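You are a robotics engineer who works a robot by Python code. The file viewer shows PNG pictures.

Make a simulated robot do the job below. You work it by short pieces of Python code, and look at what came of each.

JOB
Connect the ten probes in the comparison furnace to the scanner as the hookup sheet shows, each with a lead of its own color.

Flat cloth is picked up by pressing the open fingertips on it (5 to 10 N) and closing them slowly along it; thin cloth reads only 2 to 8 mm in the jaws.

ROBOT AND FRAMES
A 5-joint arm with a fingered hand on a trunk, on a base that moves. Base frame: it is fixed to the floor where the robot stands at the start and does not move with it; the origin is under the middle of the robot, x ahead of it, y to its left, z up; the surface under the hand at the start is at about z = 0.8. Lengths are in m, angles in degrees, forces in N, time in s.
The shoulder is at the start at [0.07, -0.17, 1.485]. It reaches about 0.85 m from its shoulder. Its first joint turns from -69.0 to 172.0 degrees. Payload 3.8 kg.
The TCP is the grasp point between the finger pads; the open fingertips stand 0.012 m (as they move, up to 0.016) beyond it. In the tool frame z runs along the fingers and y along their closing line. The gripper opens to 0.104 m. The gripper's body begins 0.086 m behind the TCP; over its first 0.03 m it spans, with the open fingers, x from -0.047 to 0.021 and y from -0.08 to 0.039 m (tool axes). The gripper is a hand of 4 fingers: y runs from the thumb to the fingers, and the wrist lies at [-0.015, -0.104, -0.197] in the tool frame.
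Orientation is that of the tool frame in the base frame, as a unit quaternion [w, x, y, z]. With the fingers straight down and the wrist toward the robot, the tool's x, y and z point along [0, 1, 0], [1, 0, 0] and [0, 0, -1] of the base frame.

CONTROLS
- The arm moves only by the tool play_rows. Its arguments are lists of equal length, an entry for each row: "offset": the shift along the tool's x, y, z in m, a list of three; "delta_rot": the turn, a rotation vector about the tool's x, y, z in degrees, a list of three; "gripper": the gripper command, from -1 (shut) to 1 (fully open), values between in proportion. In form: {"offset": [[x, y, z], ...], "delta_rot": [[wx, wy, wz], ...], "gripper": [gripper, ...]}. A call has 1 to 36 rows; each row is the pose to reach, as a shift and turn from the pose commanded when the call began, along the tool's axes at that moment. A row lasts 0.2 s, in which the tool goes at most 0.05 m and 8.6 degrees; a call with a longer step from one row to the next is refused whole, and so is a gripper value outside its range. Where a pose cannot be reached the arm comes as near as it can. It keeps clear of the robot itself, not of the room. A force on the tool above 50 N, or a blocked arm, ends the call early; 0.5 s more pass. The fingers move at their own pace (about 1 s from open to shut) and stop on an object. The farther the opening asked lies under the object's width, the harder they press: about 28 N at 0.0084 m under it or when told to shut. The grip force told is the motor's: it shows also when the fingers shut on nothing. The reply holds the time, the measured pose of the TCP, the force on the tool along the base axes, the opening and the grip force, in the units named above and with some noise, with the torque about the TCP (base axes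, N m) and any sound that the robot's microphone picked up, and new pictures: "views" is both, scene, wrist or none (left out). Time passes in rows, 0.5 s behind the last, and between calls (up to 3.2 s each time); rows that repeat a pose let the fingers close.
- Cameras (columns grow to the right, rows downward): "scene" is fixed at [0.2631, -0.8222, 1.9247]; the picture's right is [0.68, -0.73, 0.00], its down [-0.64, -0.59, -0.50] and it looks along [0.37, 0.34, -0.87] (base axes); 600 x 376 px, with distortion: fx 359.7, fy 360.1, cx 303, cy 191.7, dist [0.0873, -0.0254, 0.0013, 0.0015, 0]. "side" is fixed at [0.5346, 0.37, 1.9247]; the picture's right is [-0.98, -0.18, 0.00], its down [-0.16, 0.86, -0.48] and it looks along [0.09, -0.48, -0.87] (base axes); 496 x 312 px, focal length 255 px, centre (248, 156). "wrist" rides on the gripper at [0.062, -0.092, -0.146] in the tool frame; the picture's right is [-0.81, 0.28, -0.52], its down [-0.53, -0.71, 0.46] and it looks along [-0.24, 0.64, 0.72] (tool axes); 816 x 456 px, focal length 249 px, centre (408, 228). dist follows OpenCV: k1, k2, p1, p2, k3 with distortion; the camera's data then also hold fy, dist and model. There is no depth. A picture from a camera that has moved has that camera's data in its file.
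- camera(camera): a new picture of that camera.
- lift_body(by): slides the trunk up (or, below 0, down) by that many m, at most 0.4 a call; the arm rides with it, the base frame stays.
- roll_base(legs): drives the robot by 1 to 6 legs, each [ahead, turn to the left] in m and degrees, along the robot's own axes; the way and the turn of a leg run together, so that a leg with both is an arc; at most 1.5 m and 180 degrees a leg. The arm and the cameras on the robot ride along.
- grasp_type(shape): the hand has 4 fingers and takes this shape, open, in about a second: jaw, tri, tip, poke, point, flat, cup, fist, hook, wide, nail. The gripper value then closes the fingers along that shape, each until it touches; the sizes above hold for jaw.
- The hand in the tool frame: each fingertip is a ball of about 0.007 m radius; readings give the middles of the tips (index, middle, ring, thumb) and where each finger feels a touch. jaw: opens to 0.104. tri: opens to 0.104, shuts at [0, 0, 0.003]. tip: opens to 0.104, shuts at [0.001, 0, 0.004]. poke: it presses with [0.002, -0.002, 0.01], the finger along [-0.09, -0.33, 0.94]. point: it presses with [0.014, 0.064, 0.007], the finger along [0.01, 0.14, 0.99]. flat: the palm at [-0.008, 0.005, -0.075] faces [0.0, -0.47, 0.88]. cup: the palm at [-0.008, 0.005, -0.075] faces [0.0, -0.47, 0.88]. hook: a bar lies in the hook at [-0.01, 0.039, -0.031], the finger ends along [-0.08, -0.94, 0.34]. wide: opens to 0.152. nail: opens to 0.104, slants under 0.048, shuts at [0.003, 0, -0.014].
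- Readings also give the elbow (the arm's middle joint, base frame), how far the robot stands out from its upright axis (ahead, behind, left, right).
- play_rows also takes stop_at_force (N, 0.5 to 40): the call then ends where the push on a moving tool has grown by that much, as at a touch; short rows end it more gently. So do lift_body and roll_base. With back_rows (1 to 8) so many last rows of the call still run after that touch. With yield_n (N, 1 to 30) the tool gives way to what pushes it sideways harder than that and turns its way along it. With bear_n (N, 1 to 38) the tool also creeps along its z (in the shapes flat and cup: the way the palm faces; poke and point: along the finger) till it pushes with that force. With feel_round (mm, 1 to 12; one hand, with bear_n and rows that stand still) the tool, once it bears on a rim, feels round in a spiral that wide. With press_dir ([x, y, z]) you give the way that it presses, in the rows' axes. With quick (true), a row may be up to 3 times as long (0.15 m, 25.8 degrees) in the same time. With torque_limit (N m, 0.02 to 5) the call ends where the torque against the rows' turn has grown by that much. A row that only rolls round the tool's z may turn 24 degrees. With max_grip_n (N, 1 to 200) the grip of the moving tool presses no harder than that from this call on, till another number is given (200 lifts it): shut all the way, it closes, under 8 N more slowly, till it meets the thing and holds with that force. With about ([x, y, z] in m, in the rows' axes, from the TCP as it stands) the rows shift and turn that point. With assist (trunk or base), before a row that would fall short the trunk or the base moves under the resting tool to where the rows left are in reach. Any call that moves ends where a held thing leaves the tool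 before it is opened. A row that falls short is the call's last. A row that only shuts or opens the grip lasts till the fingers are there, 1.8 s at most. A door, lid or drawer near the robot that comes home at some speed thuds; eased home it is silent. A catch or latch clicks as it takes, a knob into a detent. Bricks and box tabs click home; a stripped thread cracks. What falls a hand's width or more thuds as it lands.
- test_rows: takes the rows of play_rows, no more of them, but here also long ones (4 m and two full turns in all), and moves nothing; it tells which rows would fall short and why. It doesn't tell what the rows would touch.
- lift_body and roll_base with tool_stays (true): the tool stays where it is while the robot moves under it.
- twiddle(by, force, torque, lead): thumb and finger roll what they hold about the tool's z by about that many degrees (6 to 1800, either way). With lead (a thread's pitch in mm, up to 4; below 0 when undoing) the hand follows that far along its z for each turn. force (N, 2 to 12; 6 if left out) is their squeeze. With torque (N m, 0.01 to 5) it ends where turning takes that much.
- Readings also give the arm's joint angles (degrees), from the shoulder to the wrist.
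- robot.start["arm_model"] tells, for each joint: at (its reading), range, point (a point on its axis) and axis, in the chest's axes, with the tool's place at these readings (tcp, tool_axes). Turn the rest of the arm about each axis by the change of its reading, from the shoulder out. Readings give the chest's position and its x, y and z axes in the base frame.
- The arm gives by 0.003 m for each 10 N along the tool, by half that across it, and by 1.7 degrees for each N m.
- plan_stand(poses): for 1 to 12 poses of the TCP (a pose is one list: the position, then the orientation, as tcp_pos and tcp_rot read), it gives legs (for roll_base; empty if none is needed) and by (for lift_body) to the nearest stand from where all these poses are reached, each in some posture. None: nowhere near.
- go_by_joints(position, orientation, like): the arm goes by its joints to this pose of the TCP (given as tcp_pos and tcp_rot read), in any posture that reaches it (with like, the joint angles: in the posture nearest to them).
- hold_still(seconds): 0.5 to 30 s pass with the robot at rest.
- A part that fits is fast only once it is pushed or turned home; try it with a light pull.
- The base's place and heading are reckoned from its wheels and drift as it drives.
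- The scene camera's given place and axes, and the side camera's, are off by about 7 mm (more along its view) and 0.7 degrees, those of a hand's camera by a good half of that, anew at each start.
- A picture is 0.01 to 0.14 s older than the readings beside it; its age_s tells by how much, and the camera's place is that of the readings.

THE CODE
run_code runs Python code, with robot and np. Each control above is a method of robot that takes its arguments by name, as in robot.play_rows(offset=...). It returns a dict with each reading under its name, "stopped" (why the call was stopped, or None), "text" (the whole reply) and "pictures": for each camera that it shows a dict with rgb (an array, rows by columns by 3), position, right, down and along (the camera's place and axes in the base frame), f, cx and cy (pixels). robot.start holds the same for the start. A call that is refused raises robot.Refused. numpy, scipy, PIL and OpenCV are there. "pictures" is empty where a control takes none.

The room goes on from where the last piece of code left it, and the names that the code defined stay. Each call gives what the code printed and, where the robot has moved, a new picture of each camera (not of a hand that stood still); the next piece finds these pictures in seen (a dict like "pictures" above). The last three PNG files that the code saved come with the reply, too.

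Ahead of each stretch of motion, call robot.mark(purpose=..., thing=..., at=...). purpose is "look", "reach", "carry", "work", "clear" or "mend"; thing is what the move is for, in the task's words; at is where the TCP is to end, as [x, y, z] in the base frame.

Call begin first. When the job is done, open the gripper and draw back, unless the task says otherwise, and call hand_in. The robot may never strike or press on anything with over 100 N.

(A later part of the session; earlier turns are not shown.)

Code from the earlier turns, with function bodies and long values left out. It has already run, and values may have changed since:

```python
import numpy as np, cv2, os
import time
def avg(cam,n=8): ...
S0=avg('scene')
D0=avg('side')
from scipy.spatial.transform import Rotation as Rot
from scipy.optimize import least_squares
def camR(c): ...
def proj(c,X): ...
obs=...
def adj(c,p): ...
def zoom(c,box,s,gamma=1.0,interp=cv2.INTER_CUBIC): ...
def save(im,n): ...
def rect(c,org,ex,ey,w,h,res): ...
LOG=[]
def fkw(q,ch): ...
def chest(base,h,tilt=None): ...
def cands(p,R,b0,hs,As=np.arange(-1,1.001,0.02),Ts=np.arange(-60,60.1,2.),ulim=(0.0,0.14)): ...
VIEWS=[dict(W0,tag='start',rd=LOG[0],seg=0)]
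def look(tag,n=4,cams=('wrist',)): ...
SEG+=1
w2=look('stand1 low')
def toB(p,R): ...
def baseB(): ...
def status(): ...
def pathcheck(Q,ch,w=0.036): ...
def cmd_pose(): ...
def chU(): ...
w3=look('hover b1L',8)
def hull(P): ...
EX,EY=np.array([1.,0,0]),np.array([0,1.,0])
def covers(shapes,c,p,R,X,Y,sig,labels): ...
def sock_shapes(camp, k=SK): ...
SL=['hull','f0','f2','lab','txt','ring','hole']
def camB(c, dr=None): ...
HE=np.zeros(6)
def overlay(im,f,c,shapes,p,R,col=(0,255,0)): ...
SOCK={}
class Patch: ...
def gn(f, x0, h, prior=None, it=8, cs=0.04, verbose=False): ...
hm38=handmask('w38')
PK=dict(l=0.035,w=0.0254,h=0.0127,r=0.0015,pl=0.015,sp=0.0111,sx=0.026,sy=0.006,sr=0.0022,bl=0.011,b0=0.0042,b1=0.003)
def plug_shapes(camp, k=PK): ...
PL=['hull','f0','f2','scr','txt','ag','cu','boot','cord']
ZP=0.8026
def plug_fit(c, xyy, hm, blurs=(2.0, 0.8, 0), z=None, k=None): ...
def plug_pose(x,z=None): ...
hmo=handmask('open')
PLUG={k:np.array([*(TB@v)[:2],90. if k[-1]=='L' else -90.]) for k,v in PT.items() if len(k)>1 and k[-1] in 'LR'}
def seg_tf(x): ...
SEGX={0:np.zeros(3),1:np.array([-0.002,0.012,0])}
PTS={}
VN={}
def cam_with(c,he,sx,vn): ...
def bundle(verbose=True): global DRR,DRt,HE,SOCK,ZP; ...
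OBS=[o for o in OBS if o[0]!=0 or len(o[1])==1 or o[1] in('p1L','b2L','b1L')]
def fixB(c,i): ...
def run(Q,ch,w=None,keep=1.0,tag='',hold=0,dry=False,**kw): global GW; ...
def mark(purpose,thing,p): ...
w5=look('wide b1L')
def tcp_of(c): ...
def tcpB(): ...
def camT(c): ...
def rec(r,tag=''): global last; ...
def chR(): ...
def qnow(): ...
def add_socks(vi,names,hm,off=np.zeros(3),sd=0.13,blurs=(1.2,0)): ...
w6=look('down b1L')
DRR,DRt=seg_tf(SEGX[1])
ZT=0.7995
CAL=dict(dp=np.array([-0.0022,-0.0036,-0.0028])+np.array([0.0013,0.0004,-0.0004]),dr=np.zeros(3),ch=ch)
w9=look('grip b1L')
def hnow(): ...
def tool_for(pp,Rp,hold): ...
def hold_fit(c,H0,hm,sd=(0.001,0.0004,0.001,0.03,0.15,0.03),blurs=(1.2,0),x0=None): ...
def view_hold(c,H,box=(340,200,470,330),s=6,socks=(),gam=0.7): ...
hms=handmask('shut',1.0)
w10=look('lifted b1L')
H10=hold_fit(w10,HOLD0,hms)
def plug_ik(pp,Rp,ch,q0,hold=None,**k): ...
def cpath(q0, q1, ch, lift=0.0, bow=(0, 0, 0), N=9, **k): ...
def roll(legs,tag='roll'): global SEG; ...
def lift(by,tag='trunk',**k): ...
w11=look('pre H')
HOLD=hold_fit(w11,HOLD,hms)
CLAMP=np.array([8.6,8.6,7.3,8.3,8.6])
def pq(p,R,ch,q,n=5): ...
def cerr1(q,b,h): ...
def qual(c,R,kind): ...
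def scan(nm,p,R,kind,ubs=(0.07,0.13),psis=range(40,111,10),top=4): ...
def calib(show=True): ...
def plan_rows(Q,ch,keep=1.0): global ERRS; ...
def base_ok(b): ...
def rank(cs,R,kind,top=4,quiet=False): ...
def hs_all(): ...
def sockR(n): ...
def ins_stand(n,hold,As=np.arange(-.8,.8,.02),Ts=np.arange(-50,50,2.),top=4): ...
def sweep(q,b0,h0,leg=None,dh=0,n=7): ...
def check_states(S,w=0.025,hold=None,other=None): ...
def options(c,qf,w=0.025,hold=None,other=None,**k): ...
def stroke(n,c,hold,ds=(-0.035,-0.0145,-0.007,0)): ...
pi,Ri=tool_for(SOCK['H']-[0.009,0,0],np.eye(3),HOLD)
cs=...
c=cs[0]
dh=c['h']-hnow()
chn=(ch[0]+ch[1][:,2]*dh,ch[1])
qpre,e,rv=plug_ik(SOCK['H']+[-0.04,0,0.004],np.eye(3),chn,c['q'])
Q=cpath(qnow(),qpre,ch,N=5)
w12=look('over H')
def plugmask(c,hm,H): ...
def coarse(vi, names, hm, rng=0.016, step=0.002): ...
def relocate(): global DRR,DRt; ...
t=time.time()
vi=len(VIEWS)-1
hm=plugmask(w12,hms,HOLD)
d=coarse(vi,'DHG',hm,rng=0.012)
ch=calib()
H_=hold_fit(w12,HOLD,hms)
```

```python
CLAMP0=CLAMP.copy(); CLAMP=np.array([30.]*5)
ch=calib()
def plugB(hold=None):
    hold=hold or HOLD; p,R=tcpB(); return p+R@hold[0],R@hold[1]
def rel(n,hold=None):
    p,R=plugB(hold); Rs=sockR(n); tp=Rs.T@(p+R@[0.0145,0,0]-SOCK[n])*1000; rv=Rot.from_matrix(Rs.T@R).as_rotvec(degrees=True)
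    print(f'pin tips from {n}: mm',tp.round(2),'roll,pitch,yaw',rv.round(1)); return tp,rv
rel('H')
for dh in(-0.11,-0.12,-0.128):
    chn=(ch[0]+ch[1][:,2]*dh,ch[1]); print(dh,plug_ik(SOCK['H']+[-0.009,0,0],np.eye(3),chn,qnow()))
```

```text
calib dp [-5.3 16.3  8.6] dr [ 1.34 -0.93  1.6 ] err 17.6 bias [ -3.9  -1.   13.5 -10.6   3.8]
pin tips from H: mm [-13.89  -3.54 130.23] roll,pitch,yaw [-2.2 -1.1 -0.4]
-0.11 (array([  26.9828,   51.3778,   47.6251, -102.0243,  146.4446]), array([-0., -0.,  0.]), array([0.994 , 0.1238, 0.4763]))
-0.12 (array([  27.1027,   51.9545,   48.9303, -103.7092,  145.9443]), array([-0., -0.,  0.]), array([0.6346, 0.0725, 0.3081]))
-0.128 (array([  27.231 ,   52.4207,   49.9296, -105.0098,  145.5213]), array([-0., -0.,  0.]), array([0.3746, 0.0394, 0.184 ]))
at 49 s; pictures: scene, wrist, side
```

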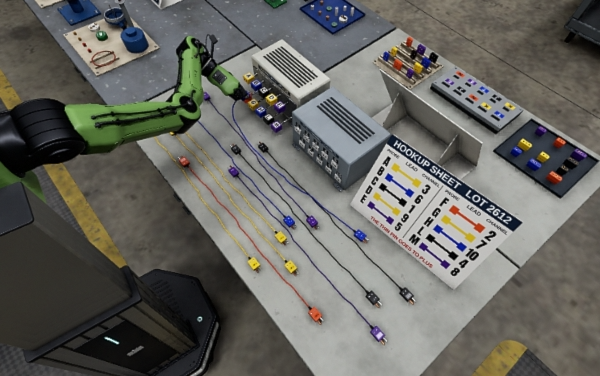

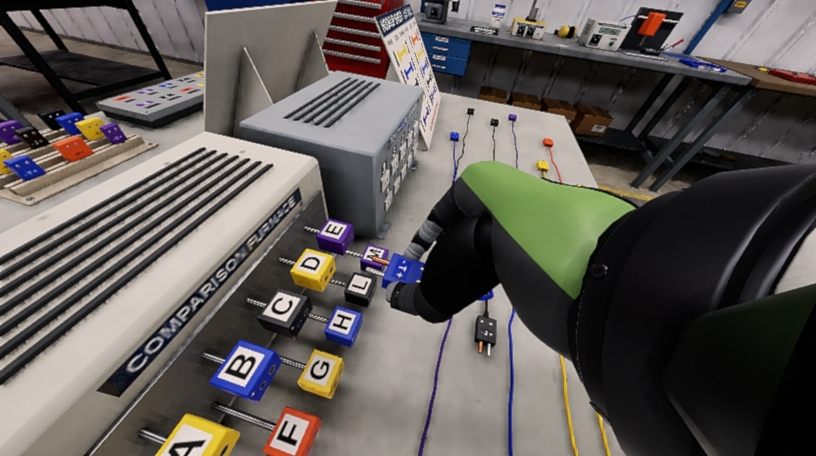

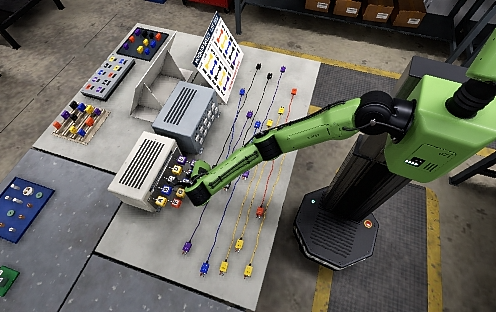

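```python
CLO=-CLAMP0.copy(); CHI=CLAMP0.copy()
def q_cmd(qs,ch,cu):
    qu=pq(*fkw(qs,ch)[2:],cu,qs)
    for i in range(6):
        b=np.clip(pq(*fkw(qu,cu)[2:],ch,qs,3)-qu,CLO,CHI); qu=qs-b if i else 0.5*(qu+qs-b)
    return qu
def calib(show=True):
    ch=chR(); cu=chU(); cp_=toB(*cmd_pose()); q=qnow(); qc=pq(*cp_,cu,q,8); b=q-qc; nb=pq(*cp_,ch,q,5)-qc
    for j in range(5):
        if abs(b[j])>6 and (nb[j]-b[j])*np.sign(b[j])>0.9:
            if b[j]>0: CHI[j]=b[j]
            else: CLO[j]=b[j]
        else:
            if b[j]>CHI[j]-0.5: CHI[j]=b[j]+0.5
            if b[j]<CLO[j]+0.5: CLO[j]=b[j]-0.5
    qu=q_cmd(q,ch,cu); p,R=fkw(qu,cu)[2:]
    CAL.update(dp=cp_[0]-p,dr=Rot.from_matrix(cp_[1]@R.T).as_rotvec(),ch=ch,cmd=cp_,at=len(LOG))
    if show: print('calib dp',(CAL['dp']*1000).round(1),'dr',np.degrees(CAL['dr']).round(1),'err',round(np.linalg.norm(cp_[0]-tcpB()[0])*1000,1),'bias',b.round(1),'needed',nb.round(1))
    return ch
CLAMP=CLAMP0.copy(); calib()
mark('carry','blue lead, left plug',SOCK['H']-[0.015,0,-0.006])
lift(-0.126); ch=calib()
def look_sock(tag,names,n=None,box=(320,200,460,330)):
    global HOLD
    c=look(tag,6); vi=len(VIEWS)-1; hm=plugmask(c,hms,HOLD); add_socks(vi,names,hm); bundle(False); relocate()
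    cb=cam_with(c,HE,SEGX[SEG],VN[vi]); e=[proj(cb,SOCK[o[1]])-o[2] for o in OBS if o[0]==vi]; print('view noise',(VN[vi]*1000).round(1),'rms px',np.sqrt(np.mean(np.square(e))).round(2))
    return c
w13=look_sock('before H','CDGHLM'); H13=hold_fit(w13,H10,hms); save(view_hold(w13,H13,(320,220,450,340),6,socks='HL'),'a.png'); rel('H',H13); rel('H',H10); rel('H',HOLD); print(last['fingertips'],last['touch'])
```

```text
calib dp [-3.  -2.3 -3.1] dr [-0.1  0.  -0.1] err 17.6 bias [-3.7 -0.6  9.9 -9.3  3.4] needed [ -4.   -0.9  13.9 -10.8   3.9]
tcpB [0.8338 0.0971 0.856 ] q [  23.1   51.9   57.7 -110.8  148.1] F [ 0.7064  0.7078 -0.5   ] w 0.0249 ff 13.1 base [ 0.063 -0.131 82.786] tilt [ 2.22 -0.29] stop None
calib dp [-2.1 -1.4 -0.5] dr [ 0.1  0.  -0. ] err 14.2 bias [-3.5 -0.5  9.6 -8.2  3.3] needed [-3.6 -0.7 12.3 -9.4  3.4]
{'C': ((1.2, 2.3), 0.046, np.float64(0.89)), 'D': ((0.7, 1.9), 0.048, np.float64(0.9)), 'G': ((0.6, 2.1), 0.05, np.float64(0.83)), 'H': ((0.9, 1.6), 0.049, np.float64(0.85)), 'L': ((0.7, 1.4), 0.053, np.float64(0.87)), 'M': ((0.2, 1.1), 0.094, np.float64(0.88))}
view noise [ 0.4 -0.3  0.7 -0.4 -0.  -0.3] rms px 0.16
slide mm [ 0.53 -0.41 -1.46] turn [-0.7  1.6  0.9] sd [0.15 0.23 0.4 ] [0.7 0.9 0.5] rms 0.076 pin tips moved (plug axes) mm [-0.14 -0.11  2.35]
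pin tips from H: mm [-15.57  -0.08   8.13] roll,pitch,yaw [-2.2 -2.3 -0.1]
pin tips from H: mm [-15.41  -0.05   5.77] roll,pitch,yaw [-2.  -0.7  1. ]
pin tips from H: mm [-15.5   -0.06   7.04] roll,pitch,yaw [-1.7 -1.5  0.2]
[[0.0009, 0.0172, 0.0036], [-0.0089, -0.0021, -0.0582], [-0.0252, -0.004, -0.0663], [0.0017, -0.0167, 0.0033]] [[0.0009, 0.0121, 0.0036], None, None, [0.001, -0.0123, 0.0028]]
at 51 s; pictures: scene, wrist, side, a.png
```

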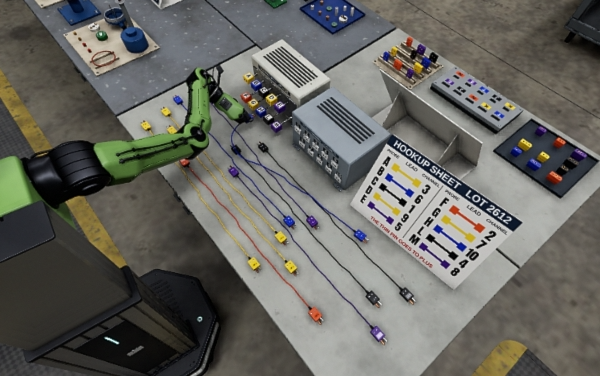

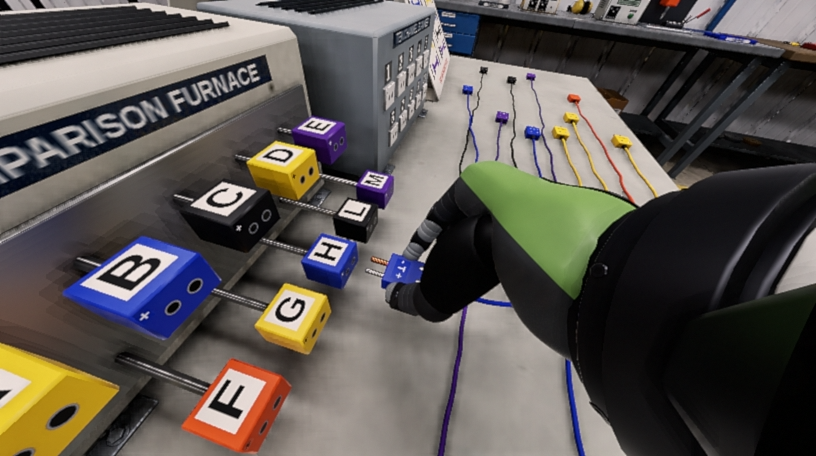

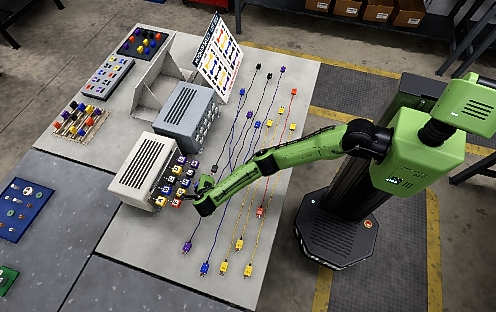

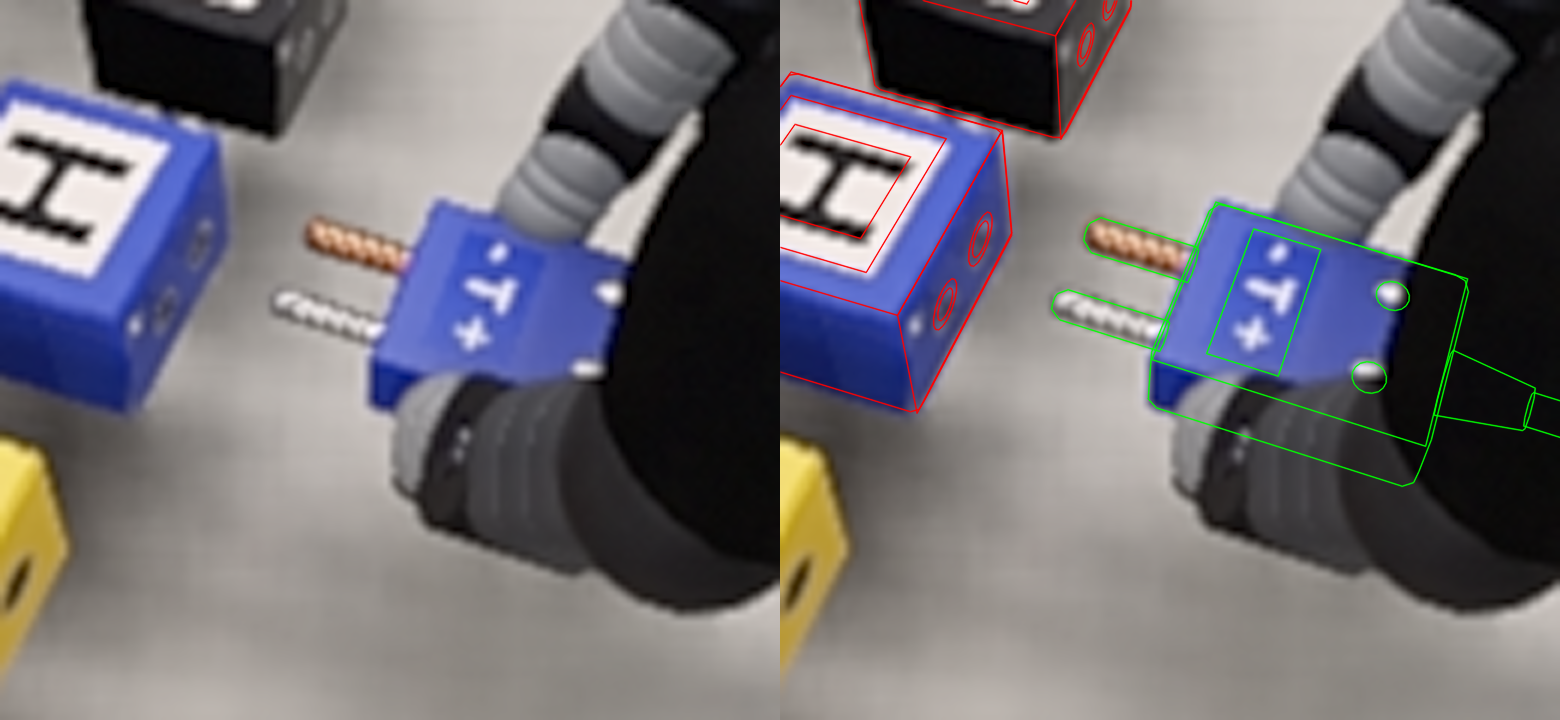

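```python
def camV(c):
    vi=[i for i,v in enumerate(VIEWS) if v is c][0]; return cam_with(c,HE,SEGX[c['seg']],VN.get(vi,np.zeros(6)))
t=time.time(); fits=[]
for w,x,hm in((w2,[*PTS['y3L'],88.5],hmo),(w2,[*PTS['y1L'],90.8],hmo),(w3,[*PTS['b2L'],89.6],hm38),(w5,[*PTS['b1L'],90.3],hmo),(w6,[*PTS['b1L'],90.5],hmo),(w6,[*PTS['p1L'],87],hmo),(w10,[*PTS['b2L'],89.6],hms),(w9,[0.8314,0.1778,100.6],hms)):
    c=camV(w); r=plug_fit(c,x,hm,blurs=(1.0,0)); fits.append((c,r[0],hm))
pn=['l','w','h','r','pl','sp','sx','sy']
ps=[Patch(c,plug_shapes,PL,*plug_pose(x),hm,drop=('txt','cord')) for c,x,hm in fits]
for it in range(2):
    def f(y):
        k=dict(PK);k.update({n:PK[n]+v for n,v in zip(pn,y)})
        return np.concatenate([P.res(*plug_pose(x),fn=lambda cp:plug_shapes(cp,k)) for P,(c,x,hm) in zip(ps,fits)])
    y,s,rms=gn(f,np.zeros(len(pn)),[1e-4]*len(pn),it=3); PK.update({n:PK[n]+v for n,v in zip(pn,y)}); print({n:round(float(PK[n])*1000,2) for n in pn},(s*1000).round(2),rms,time.time()-t)
    fits=[(c,gn(lambda y:P.res(*plug_pose(y)),x,[1e-4,1e-4,0.3],it=3)[0],hm) for P,(c,x,hm) in zip(ps,fits)]
def hold_from_flat(c,x):
    p,R=plug_pose(x); cb=camV(c); ct=camT(c); Rbt=camR(ct).T@camR(cb); return ct['position']+Rbt@(p-cb['position']),Rbt@R
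HOLD0=hold_from_flat(w9,fits[-1][1]); print(HOLD0)
for w in (w9,w10,w11,w13): H=hold_fit(w,HOLD0,hms,blurs=(1,0))
rel('H',HOLD0); rel('H',H)
```

```text
{'l': 35.33, 'w': 25.8, 'h': 12.83, 'r': 2.12, 'pl': 14.58, 'sp': 11.19, 'sx': 26.37, 'sy': 5.92} [0.04 0.05 0.08 0.08 0.07 0.06 0.07 0.06] 0.043497328 26.420535564422607
{'l': 35.48, 'w': 25.92, 'h': 12.83, 'r': 2.13, 'pl': 14.57, 'sp': 11.17, 'sx': 26.42, 'sy': 5.91} [0.05 0.05 0.08 0.08 0.07 0.06 0.07 0.06] 0.042968705 40.73491191864014
(array([0.0115, 0.0021, 0.0128]), array([[ 0.8886,  0.018 ,  0.4584],
       [ 0.0009, -0.9993,  0.0375],
       [ 0.4588, -0.0329, -0.888 ]]))
slide mm [ 0.18 -0.18 -0.55] turn [ 0.3 -0.5  0.2] sd [0.17 0.25 0.45] [0.7 0.7 0.5] rms 0.044 pin tips moved (plug axes) mm [-0.12  0.21  0.28]
slide mm [-1.18 -0.32 -0.34] turn [ 0.1  0.3 -1.1] sd [0.18 0.25 0.47] [0.8 0.7 0.5] rms 0.046 pin tips moved (plug axes) mm [-1.15  0.81 -0.1 ]
slide mm [-0.89 -0.38 -0.83] turn [ 0.4  1.  -0.1] sd [0.15 0.24 0.41] [0.6 0.7 0.4] rms 0.072 pin tips moved (plug axes) mm [-1.12  0.55  0.8 ]
slide mm [ 0.13 -0.63 -0.28] turn [-0.1  1.8 -0.1] sd [0.15 0.23 0.42] [0.6 0.8 0.5] rms 0.076 pin tips moved (plug axes) mm [0.06 0.68 1.21]
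pin tips from H: mm [-15.48  -1.49   5.87] roll,pitch,yaw [-1.1 -0.5 -0.4]
pin tips from H: mm [-15.42  -0.79   7.07] roll,pitch,yaw [-1.2 -2.3 -0.3]
at 51 s; pictures: none, as the robot has not moved
```

```python
HOLD=H; VOFF=np.zeros(3)
def set_voff(c):
    global VOFF
    ct=camT(c); cb=camV(c); tipT=HOLD[0]+HOLD[1]@[0.0145,0,0]; Rtb=camR(cb).T@camR(ct); pv=cb['position']+Rtb@(tipT-ct['position'])
    p,R=toB(*tcp_of(c)); VOFF=pv-(p+R@tipT)
def rel(n,hold=None):
    p,R=plugB(hold); Rs=sockR(n); tp=Rs.T@(p+VOFF+R@[0.0145,0,0]-SOCK[n])*1000; rv=Rot.from_matrix(Rs.T@R).as_rotvec(degrees=True)
    print(f'pin tips from {n}: mm',tp.round(2),'roll,pitch,yaw',rv.round(1)); return tp,rv
def tips_q(n,pts,ch,q=None):
    q=qnow() if q is None else q; Q=[]; Rs=sockR(n)
    for d in pts:
        q,e,rv=plug_ik(SOCK[n]-VOFF+Rs@(np.array(d)/1000-[0.0145,0,0]),Rs,ch,q,wrot=(0.012,0.025,0.025)); Q.append(q)
    return Q,rv
set_voff(w13); print(VOFF*1000); tp,_=rel('H'); ch=calib()
Q,rv=tips_q('H',[tp+(np.array([-3.5,0,0])-tp)*s for s in(0.25,0.6,0.88,1)],ch); print(rv)
r=run(Q,ch,tag='line up'); print(ERRS)
w14=look_sock('at H','CDGHLM'); HOLD=hold_fit(w14,HOLD0,hms,blurs=(1,0)); set_voff(w14); rel('H'); save(view_hold(w14,HOLD,(330,225,440,325),7,socks='HL'),'a.png')
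```

```text
[ 0.3763 -0.339   0.7387]
pin tips from H: mm [-15.05  -1.13   7.81] roll,pitch,yaw [-1.2 -2.3 -0.3]
calib dp [-2.1 -1.4 -0.5] dr [ 0.1  0.  -0. ] err 14.2 bias [-3.5 -0.5  9.6 -8.2  3.3] needed [-3.6 -0.7 12.3 -9.4  3.4]
[-0.1147 -0.0034 -0.0122]
[line up] 4 rows; miss mm [2.2 0.2 0.3] deg [ 0.21 -0.13  0.23]
tcpB [0.8482 0.0979 0.8497] q [  26.5   51.9   51.6 -106.6  145.3] F [-0.0566  0.396   0.3   ] w 0.0249 ff 12.5 base [ 0.063 -0.131 82.738] tilt [ 2.24 -0.29] stop None
['touch: [[0.0007, 0.0134, 0.0035], -, -, [0.0016, -0.0116, 0.003]]', 'stops so far: 2']
[15, 15, 16, 16]
{'C': ((-0.4, -1.1), 0.046, np.float64(0.88)), 'D': ((-0.8, -0.6), 0.055, np.float64(0.9)), 'G': ((-1.3, -1.3), 0.05, np.float64(0.82)), 'H': ((-0.4, -1.0), 0.048, np.float64(0.82)), 'L': ((-0.4, -0.7), 0.052, np.float64(0.87)), 'M': ((-0.6, -0.5), 0.094, np.float64(0.88))}
view noise [-0.4  0.5  0.2  0.1  0.2  0.3] rms px 0.19
slide mm [ 0.06 -0.42  0.2 ] turn [ 0.3  1.1 -0.1] sd [0.16 0.25 0.44] [0.7 0.9 0.5] rms 0.079 pin tips moved (plug axes) mm [0.21 0.57 0.39]
pin tips from H: mm [-2.41  1.22 -1.08] roll,pitch,yaw [0.5 0.6 0.5]
at 52 s; pictures: scene, wrist, side, a.png
```

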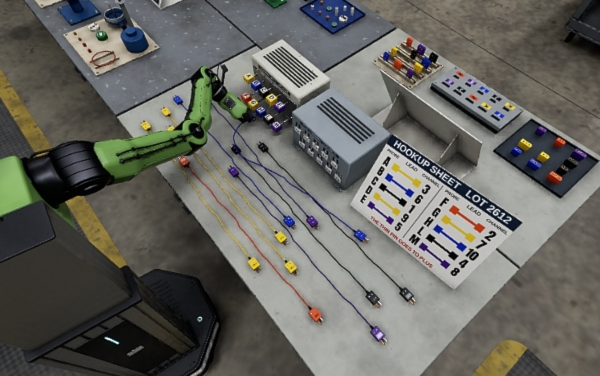

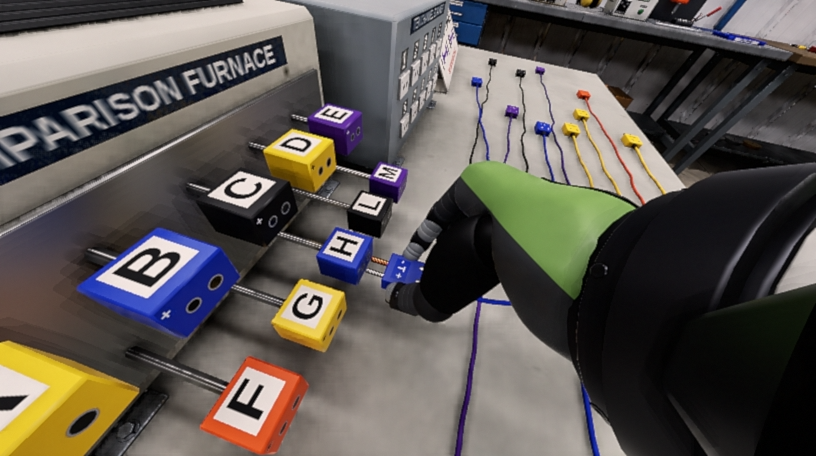

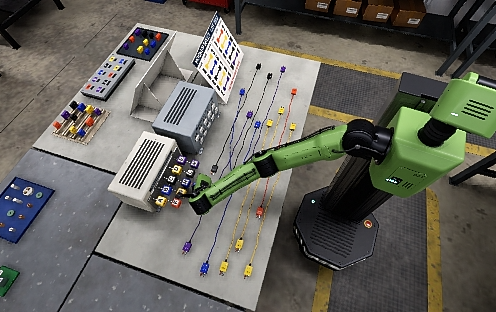

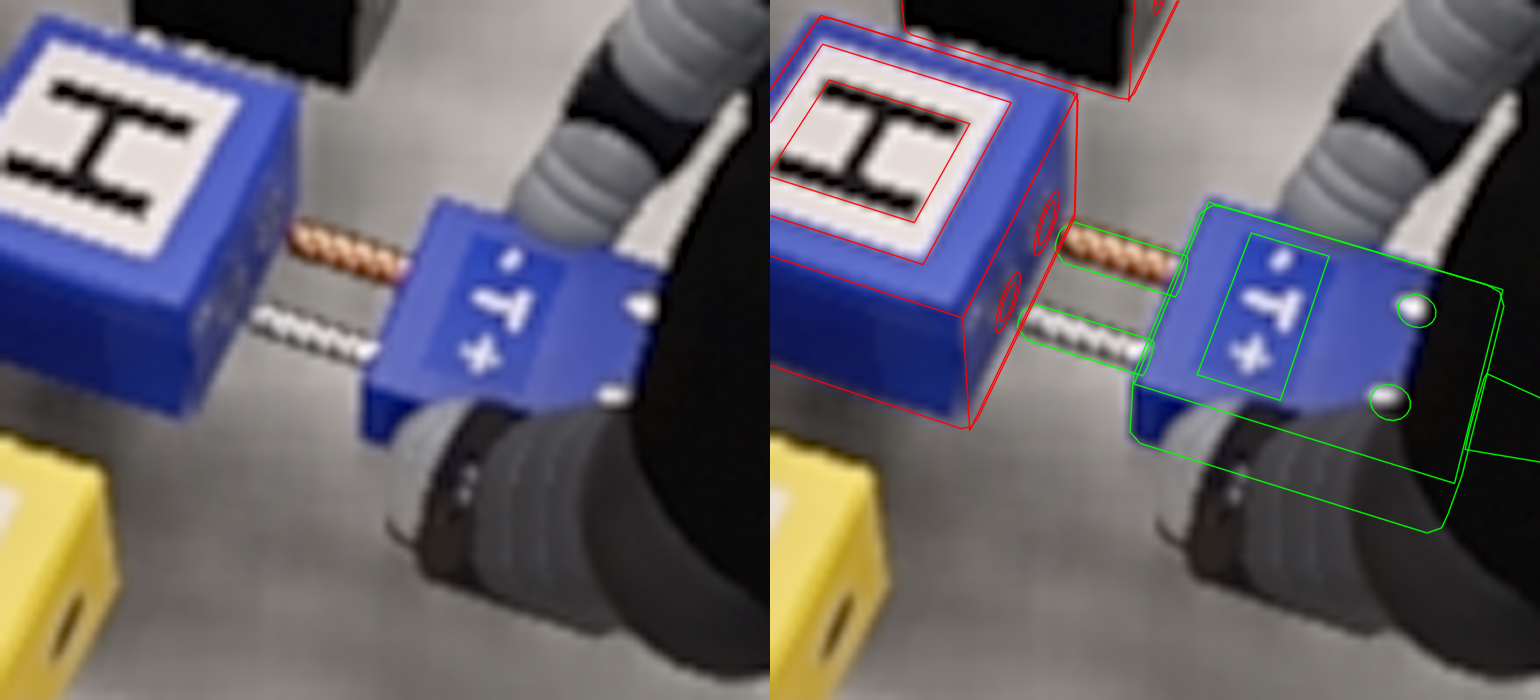

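```python
ch=calib()
pts=[(-2.2,0.3,-0.4),(-1.5,0,-0.2),(-0.5,0,-0.2),(0.5,0,-0.2),(1.5,0,-0.2)]+[(x,0,-0.2) for x in(3,5,7,9,11,13,14.5,15.5)]
Q,rv=tips_q('H',pts,ch); print(rv)
mark('work','blue lead into probe H',fkw(Q[-1],ch)[2])
r=run(Q,ch,tag='push',stop_at_force=6); print(ERRS); rel('H'); print(last['fingertips'],last['ft_torque'])
w15=look_sock('pushed H','CDGLM'); Hx=hold_fit(w15,HOLD,hms,blurs=(1,0)); set_voff(w15); rel('H'); rel('H',Hx); save(view_hold(w15,Hx,(330,225,440,325),7,socks='HL'),'a.png')
```

```text
calib dp [-2.6 -0.6 -1.9] dr [ 0.   0.1 -0. ] err 17.6 bias [-3.5 -0.6  9.6 -7.9  3.2] needed [-3.6 -0.8 12.3 -9.4  3.5]
[2.546  0.0347 0.3086]
[push] 13 rows; miss mm [-6.6 -0.3 -0. ] deg [-0.39  0.43 -0.3 ]
tcpB [0.8592 0.0964 0.8504] q [  28.9   52.4   47.4 -103.1  144.7] F [-3.4929 -0.2992  1.    ] w 0.0222 ff 28.6 base [ 0.063 -0.131 82.766] tilt [ 2.19 -0.29] stop stopped in row 12: the force on the tool changed by as much as was asked; the commanded pose now lies on the row's line, as far along as the tool got
['touch: [[0.0008, 0.0142, 0.0029], -, -, [0.0019, -0.011, 0.0015]]', 'stops so far: 2', "stopped in row 12: the force on the tool changed by as much as was asked; the commanded pose now lies on the row's line, as far along as the tool got"]
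[17, 18, 18, 18, 18, 18, 19, 19, 19, 19, 20, 20, 20]
pin tips from H: mm [ 8.88 -0.53 -0.42] roll,pitch,yaw [ 2.2  0.5 -0. ]
[[0.0009, 0.0172, 0.0036], [-0.0089, -0.0021, -0.0582], [-0.0252, -0.004, -0.0663], [0.0024, -0.015, 0.002]] [-0.03, 0.03, 0.07]
{'C': ((3.3, -2.2), 0.046, np.float64(0.87)), 'D': ((2.3, -1.6), 0.052, np.float64(0.89)), 'G': ((2.1, -1.9), 0.056, np.float64(0.81)), 'L': ((2.0, -1.3), 0.05, np.float64(0.86)), 'M': ((1.6, -1.1), 0.08, np.float64(0.87))}
view noise [ 0.8  0.8 -0.5  0.6  0.   1.4] rms px 0.15
slide mm [-0.5   0.14 -1.15] turn [-0.3 -0.2 -0.3] sd [0.18 0.29 0.5 ] [0.8 1.  0.6] rms 0.091 pin tips moved (plug axes) mm [-0.97 -0.06  0.75]
pin tips from H: mm [10.62  0.51 -1.13] roll,pitch,yaw [2.2 0.5 0.1]
pin tips from H: mm [ 9.66  0.42 -0.38] roll,pitch,yaw [1.7 0.6 0.3]
at 55 s; pictures: scene, wrist, side, a.png
```

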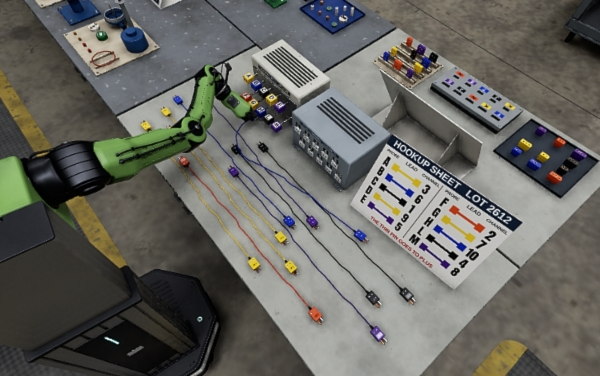

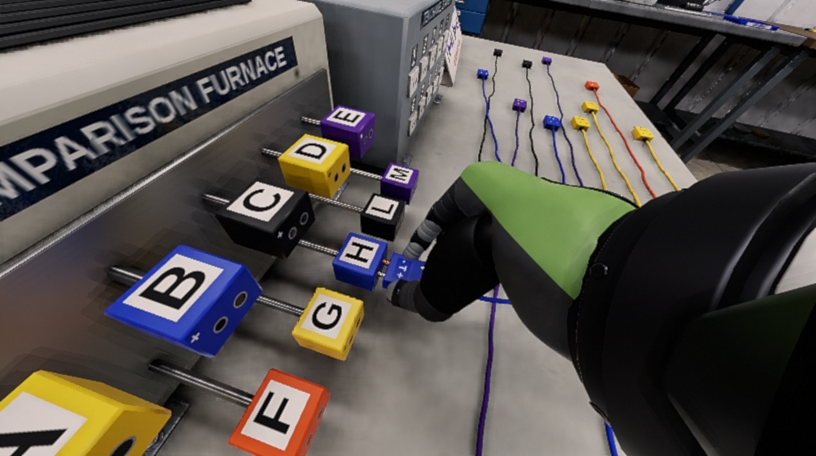

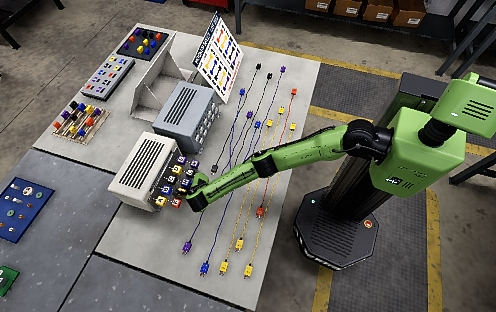

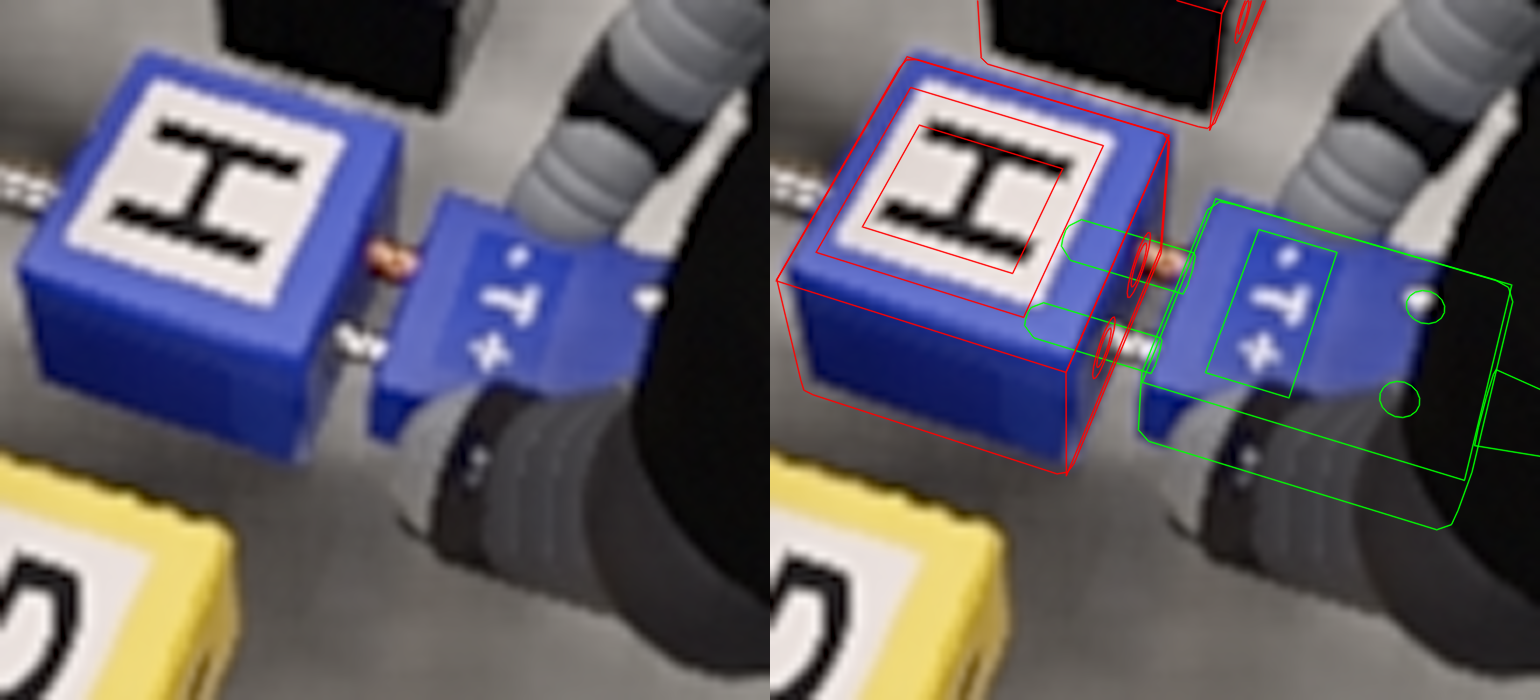

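```python
HOLD=Hx; set_voff(w15); CAL['at']=-1
Q,rv=tips_q('H',[(x,0.2,-0.3) for x in(11,12.5,14,15.3,16.5,17.5)],ch); print(rv)
r=run(Q,ch,tag='home',stop_at_force=20); rel('H'); print(last['fingertips'],last['ft_torque'])
w16=look_sock('home H','CDGLM'); Hx=hold_fit(w16,HOLD,hms,blurs=(1,0)); set_voff(w16); rel('H'); rel('H',Hx); save(view_hold(w16,Hx,(330,225,440,325),7,socks='HL'),'a.png')
```

```text
[2.3577 0.0284 0.2884]
[home] 6 rows; miss mm [-3.6  0.9  1.7] deg [-0.38  0.45  0.03]
tcpB [0.8638 0.0974 0.8518] q [  29.4   52.6   46.4 -102.2  144.5] F [-11.4701   0.3549   1.2   ] w 0.0226 ff 27.6 base [ 0.064 -0.132 82.865] tilt [ 2.12 -0.27] stop None
['touch: [[0.0018, 0.0142, 0.0037], -, -, [0.0013, -0.0117, 0.0018]]', 'stops so far: 2']
pin tips from H: mm [13.89  1.09  1.15] roll,pitch,yaw [2.  0.5 0.3]
[[0.0009, 0.0172, 0.0036], [-0.0089, -0.0021, -0.0582], [-0.0252, -0.004, -0.0663], [0.0005, -0.0155, 0.0023]] [-0.04, 0.03, 0.02]
{'C': ((-1.8, -1.7), 0.042, np.float64(0.87)), 'D': ((-1.6, -1.7), 0.049, np.float64(0.89)), 'G': ((-1.8, -0.9), 0.057, np.float64(0.81)), 'L': ((-0.8, -1.1), 0.049, np.float64(0.85)), 'M': ((-0.8, -1.1), 0.074, np.float64(0.87))}
view noise [-0.6  0.  -0.8  0.6  0.9  0.2] rms px 0.12
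slide mm [-1.12 -0.02 -0.66] turn [-0.8 -6.1  1.2] sd [0.19 0.3  0.51] [1.  1.1 0.6] rms 0.099 pin tips moved (plug axes) mm [-1.76 -0.76 -2.87]
pin tips from H: mm [12.22  0.1   0.83] roll,pitch,yaw [2.  0.5 0.4]
pin tips from H: mm [10.44 -0.57 -2.06] roll,pitch,yaw [ 1.8  6.6 -1.1]
at 56 s; pictures: scene, wrist, side, a.png
```

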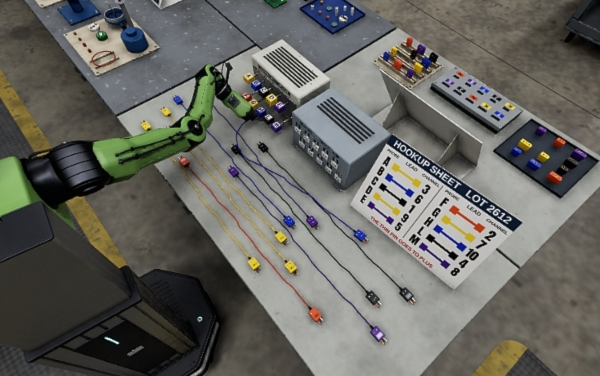

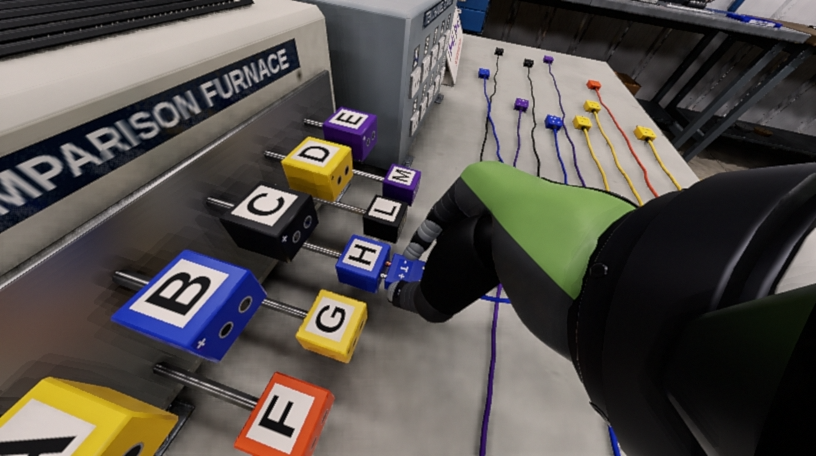

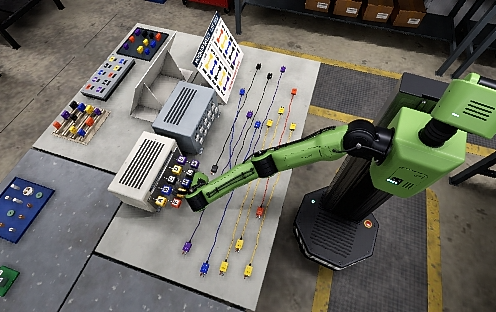

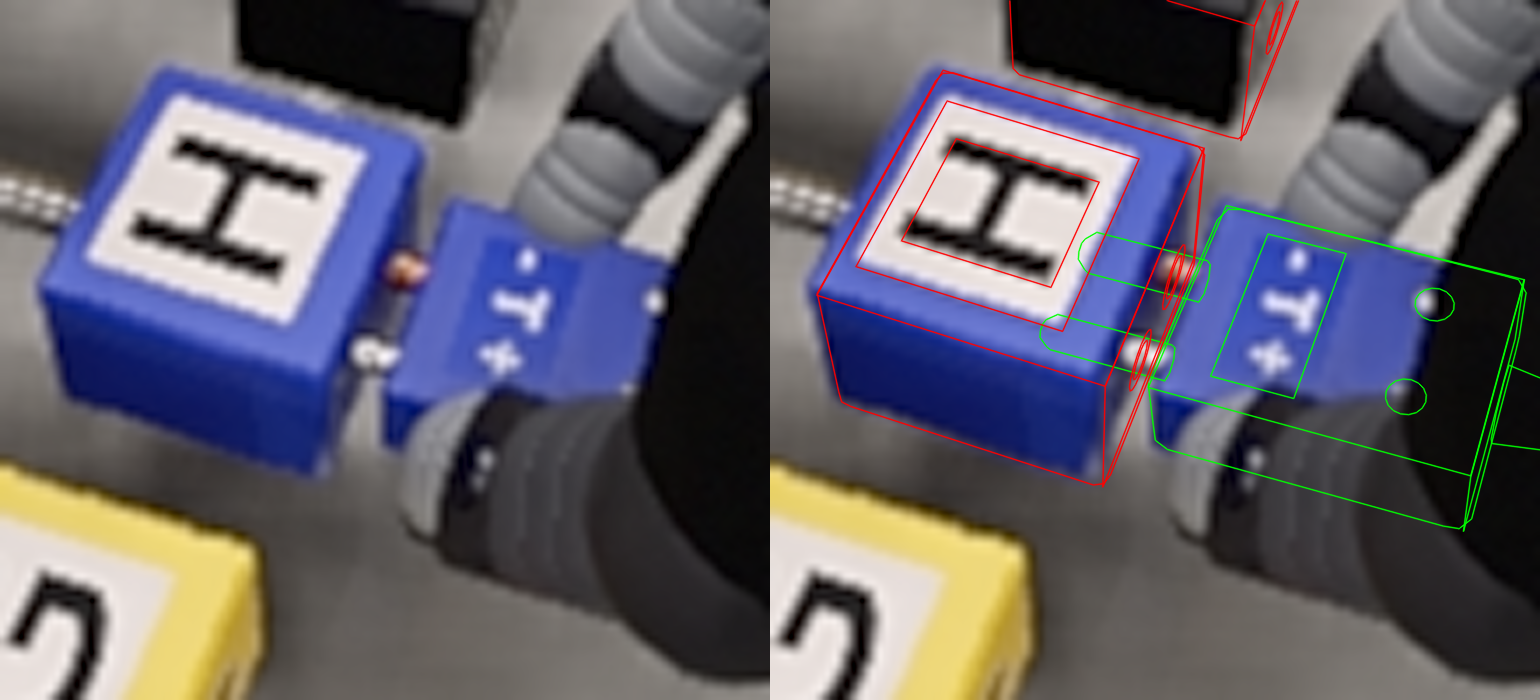

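```python
VOFF=np.array([0.0,0,0]); CAL['at']=-1
Q,rv=tips_q('H',[(x,0.0,z) for x,z in((18.5,-1.0),(19.5,-1.5),(20.5,-1.8),(21.5,-1.8),(22.5,-1.8),(23.5,-1.8))],ch); print(rv)
r=run(Q,ch,tag='home2',stop_at_force=14); print(r['text']); 
w17=look_sock('home2 H','CDGLM'); Hx=hold_fit(w17,HOLD,hms,blurs=(1,0)); set_voff(w17); rel('H'); rel('H',Hx)
def view_hold(c,H,box=(340,200,470,330),s=6,socks=(),gam=0.7):
    ct=camT(c); im,f_=zoom(ct,box,s,gam); raw=im.copy(); overlay(im,f_,ct,plug_shapes(H[1].T@(ct['position']-H[0])),*H); cb=camV(c)
    for n in socks: overlay(im,f_,cb,(sock_shapes if n.isalpha() else chan_shapes)(cb['position']-SOCK[n]),SOCK[n],sockR(n),(255,0,0))
    return np.hstack([raw,im])
save(view_hold(w17,Hx,(330,225,440,325),7,socks='HL'),'a.png')
```

```text
[3.4701 0.0151 0.4427]
[home2] 6 rows; miss mm [-6.1  0.4  3.2] deg [-0.35  0.21 -0.29]
tcpB [0.8681 0.0975 0.8513] q [  30.5   52.6   44.2 -100.1  144.6] F [-15.4761   1.4796   4.9   ] w 0.0227 ff 27.8 base [ 0.064 -0.132 82.907] tilt [ 2.03 -0.28] stop None
['touch: [[0.0013, 0.0131, 0.0026], -, -, [0.0011, -0.0116, 0.0019]]', 'heard: snap', 'stops so far: 2']
clock: 57.8
tcp_pos: [0.8657, -0.0264, 0.8509]
tcp_rot: [0.007, 0.971, -0.075, 0.226]
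wrist_force: [-15.1, 3.7, 4.9]
ft_torque: [-0.06, 0.05, -0.02]
grip_width: 0.0227
finger_force: 27.8
shape: tip
fingertips: [[0.0009, 0.0172, 0.0036], [-0.0089, -0.0021, -0.0582], [-0.0252, -0.004, -0.0663], [0.0005, -0.0155, 0.0023]]
touch: [[0.0013, 0.0131, 0.0026], -, -, [0.0011, -0.0116, 0.0019]]
joint angles: [30.5, 52.6, 0.0, 44.2, 0.0, -100.1, 144.6]
elbow: [0.517, -0.0657, 1.0678]
joints allow a turn about the tool's z of: [0.0, 0.0]
trunk travel left (down, up): [-0.683, 0.257]
robot x, y, heading: [0.0371, -0.1374, 74.6]
stands out: [0.482, 0.272, 0.309, 0.78]
chest position: [0.0805, -0.1535, 1.234]
chest axes: [[0.2669, 0.9637, 0.0005], [-0.9631, 0.2668, 0.0357], [0.0343, -0.01, 0.9994]]
heard: snap
stops so far: 2
{'C': ((-1.3, -2.1), 0.045, np.float64(0.86)), 'D': ((-1.0, -1.9), 0.049, np.float64(0.89)), 'G': ((-1.1, -1.0), 0.059, np.float64(0.8)), 'L': ((-0.4, -1.3), 0.053, np.float64(0.85)), 'M': ((-0.5, -1.2), 0.069, np.float64(0.87))}
view noise [-0.4  0.1 -1.1  0.1  0.9  0.1] rms px 0.09
slide mm [ 0.51 -0.11 -1.65] turn [ 1.4 14.1 -3. ] sd [0.15 0.27 0.45] [1.  0.9 0.6] rms 0.11 pin tips moved (plug axes) mm [-0.49  2.04  8.57]
pin tips from H: mm [16.76  0.34  0.1 ] roll,pitch,yaw [3.1 0.2 0.2]
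pin tips from H: mm [16.3   1.92  8.77] roll,pitch,yaw [  2.9 -13.8   3.6]
at 58 s; pictures: scene, wrist, side, a.png
```

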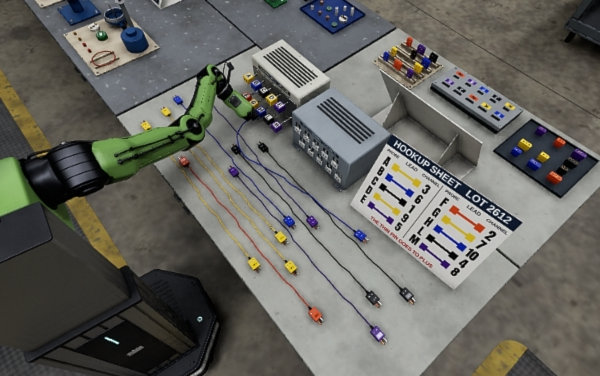

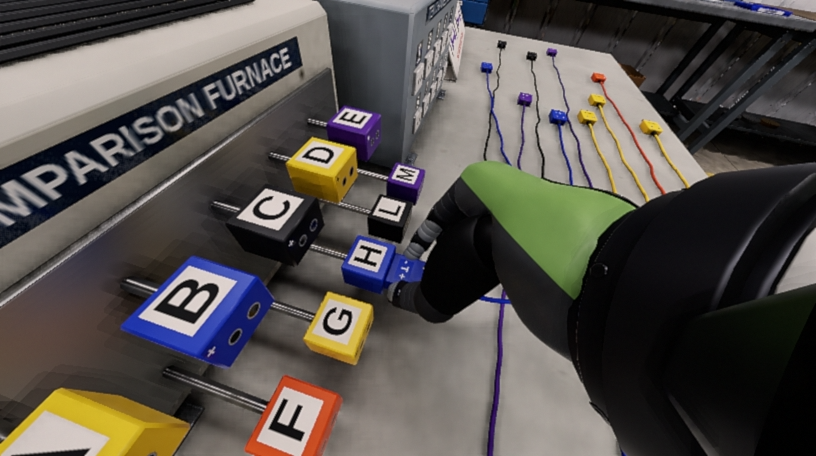

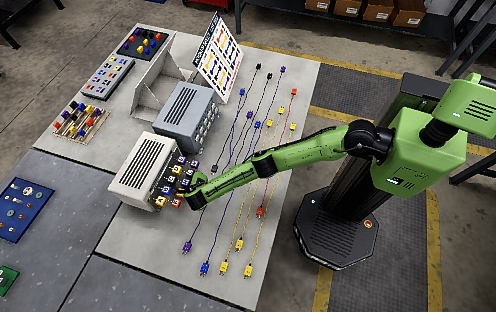

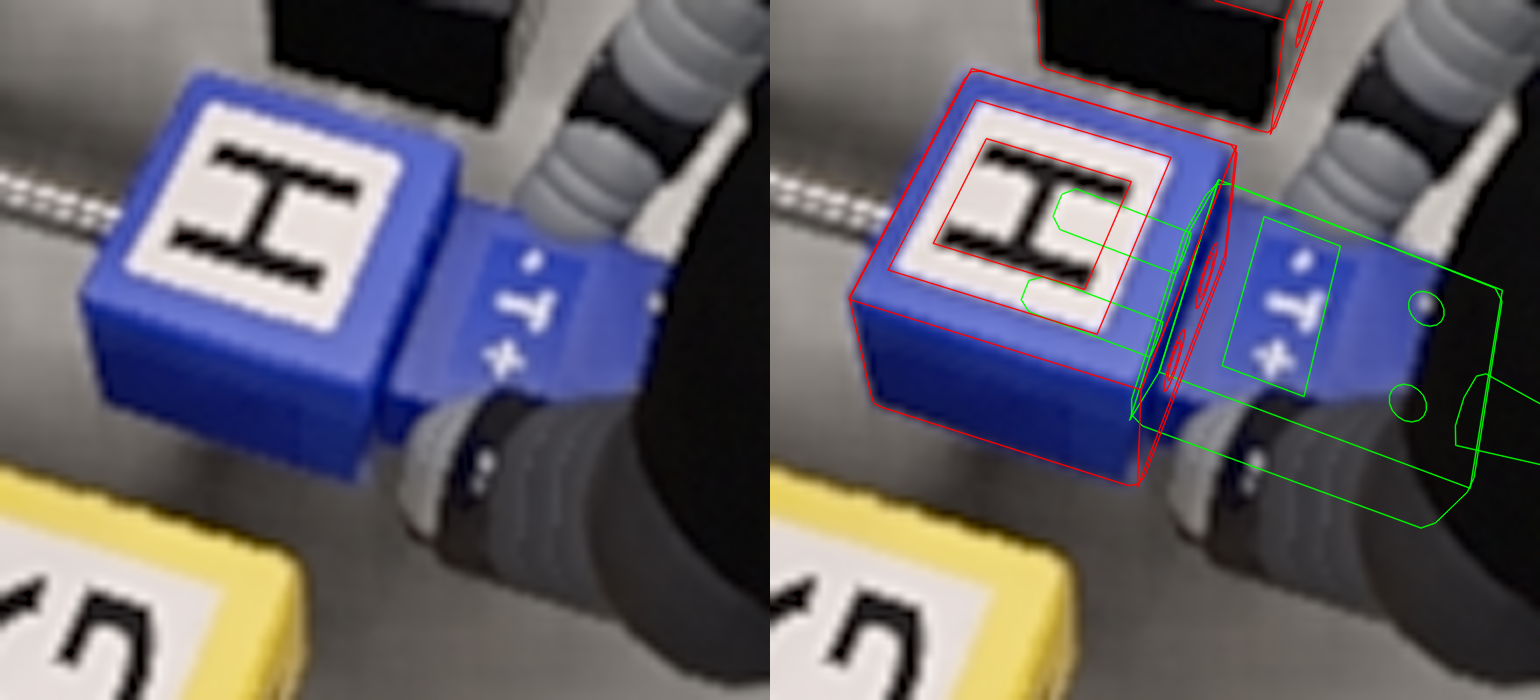

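```python
DONE={'H':'b1L'}
VOFF=np.zeros(3); CAL['at']=-1
Q,rv=tips_q('H',[(19,0,-1),(17,0,-0.5),(16.5,0,0),(15,0,3),(11,0,12),(4,0,26),(-4,0,42),(-9,0,52),(-11,0,56)],ch); print(rv,[round(cerr1(q,baseB(),hnow())[0]*1000) for q in Q]); pathcheck(Q,ch,0.038)
mark('clear','blue lead in probe H',fkw(Q[-1],ch)[2])
r=run(Q,ch,w=[0.0,0.038,0.038,0.038],tag='let go'); print(ERRS)
w18=look('left H')
def topview(name='a.png',u0=0.68,v0=-0.2,w=1.4,h=0.56,res=0.001):
    ims=[]
    for i,cam in enumerate(('scene','side')):
        c=fixB(avg(cam,2),i); im=rect(c,np.array([u0,v0,ZT+0.005]),-EY,-EX,w,h,res)
        for v in np.arange(-0.9,0.51,0.1): x=int((v0+w/2-v)/res); cv2.line(im,(x,0),(x,8),(255,0,0),1); cv2.putText(im,f'{v:.1f}',(x-12,20),0,0.4,(255,0,0))
        for u in np.arange(0.4,1.01,0.1): y=int((u0+h/2-u)/res); cv2.line(im,(0,y),(8,y),(255,0,0),1); cv2.putText(im,f'{u:.1f}',(10,y+4),0,0.4,(255,0,0))
        ims.append(im)
    save(np.vstack(ims),name)
# re-aim the fixed cameras on the calibrated bench
FIX={}
def refit_fixed():
    for i,c0 in enumerate((S0,D0)):
        c=fixB0(c0,i); P=[];uv=[]
        for k,o in obs.items():
            if o[i] is None: continue
            if k in 'ABCDEFGHLM' and len(k)==1: P.append(SOCK[k]+[0.018,0,0.012]); uv.append(o[i])
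            elif k in PL0: P.append(np.r_[PL0[k],ZP+0.002]); uv.append(o[i])
        s=least_squares(lambda p:np.r_[((proj(adj(c,p),np.array(P))-uv)/0.4).ravel(),p[:3]/0.008,p[3:]/0.01],np.zeros(6),loss='soft_l1'); FIX[i]=adj(c,s.x); print(s.x,np.sqrt(((proj(FIX[i],np.array(P))-uv)**2).mean()))
fixB0=fixB
c0=camV(VIEWS[0]); PL0={k:PTS[k] for k in('b2L','p1L','y1L','y3L')}
for n in ['k1L','k2L','p2L','y2L','oL','k1R','k2R','b2R','p2R','y2R','oR','y3R']:
    r=plug_fit(c0,PLUG[n]+[0.002,0,0],hmo,blurs=(1.5,0)); PLUG[n]=r[0]; PL0[n]=r[0][:2]
for k in('b2L','p1L','y1L','y3L'): PLUG[k]=np.r_[PTS[k],PLUG[k][2]]
refit_fixed()
def fixB(c,i):
    q=dict(c)
    for k in('position','right','down','along'): q[k]=FIX[i][k]
    return q
topview()
```

```text
[-2.7717 -6.4836  3.8191] [23, 23, 23, 22, 21, 20, 19, 20, 20]
9 rows; hand 0.005 fl 2 @ 0 arm 0.172 table min tcp z 0.849 smin 0.175
[let go] 9 rows; miss mm [-2.2 -1.8 -0. ] deg [-0.21  0.49 -0.72]
tcpB [0.8382 0.0945 0.9016] q [  18.8   55.6   68.  -115.8  147.8] F [-0.6252  0.818  -0.1   ] w 0.0366 ff 0.1 base [ 0.064 -0.133 82.939] tilt [ 2.23 -0.29] stop None
['stops so far: 2']
[21, 21, 21, 20, 19, 18, 16, 14, 13]
[-0.0076  0.0022  0.0009  0.0008 -0.0017 -0.0069] 0.24444974275270004
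[ 0.002  -0.0039  0.005   0.0011  0.0013 -0.0048] 0.27394496248467926
at 60 s; pictures: scene, wrist, side, a.png
```

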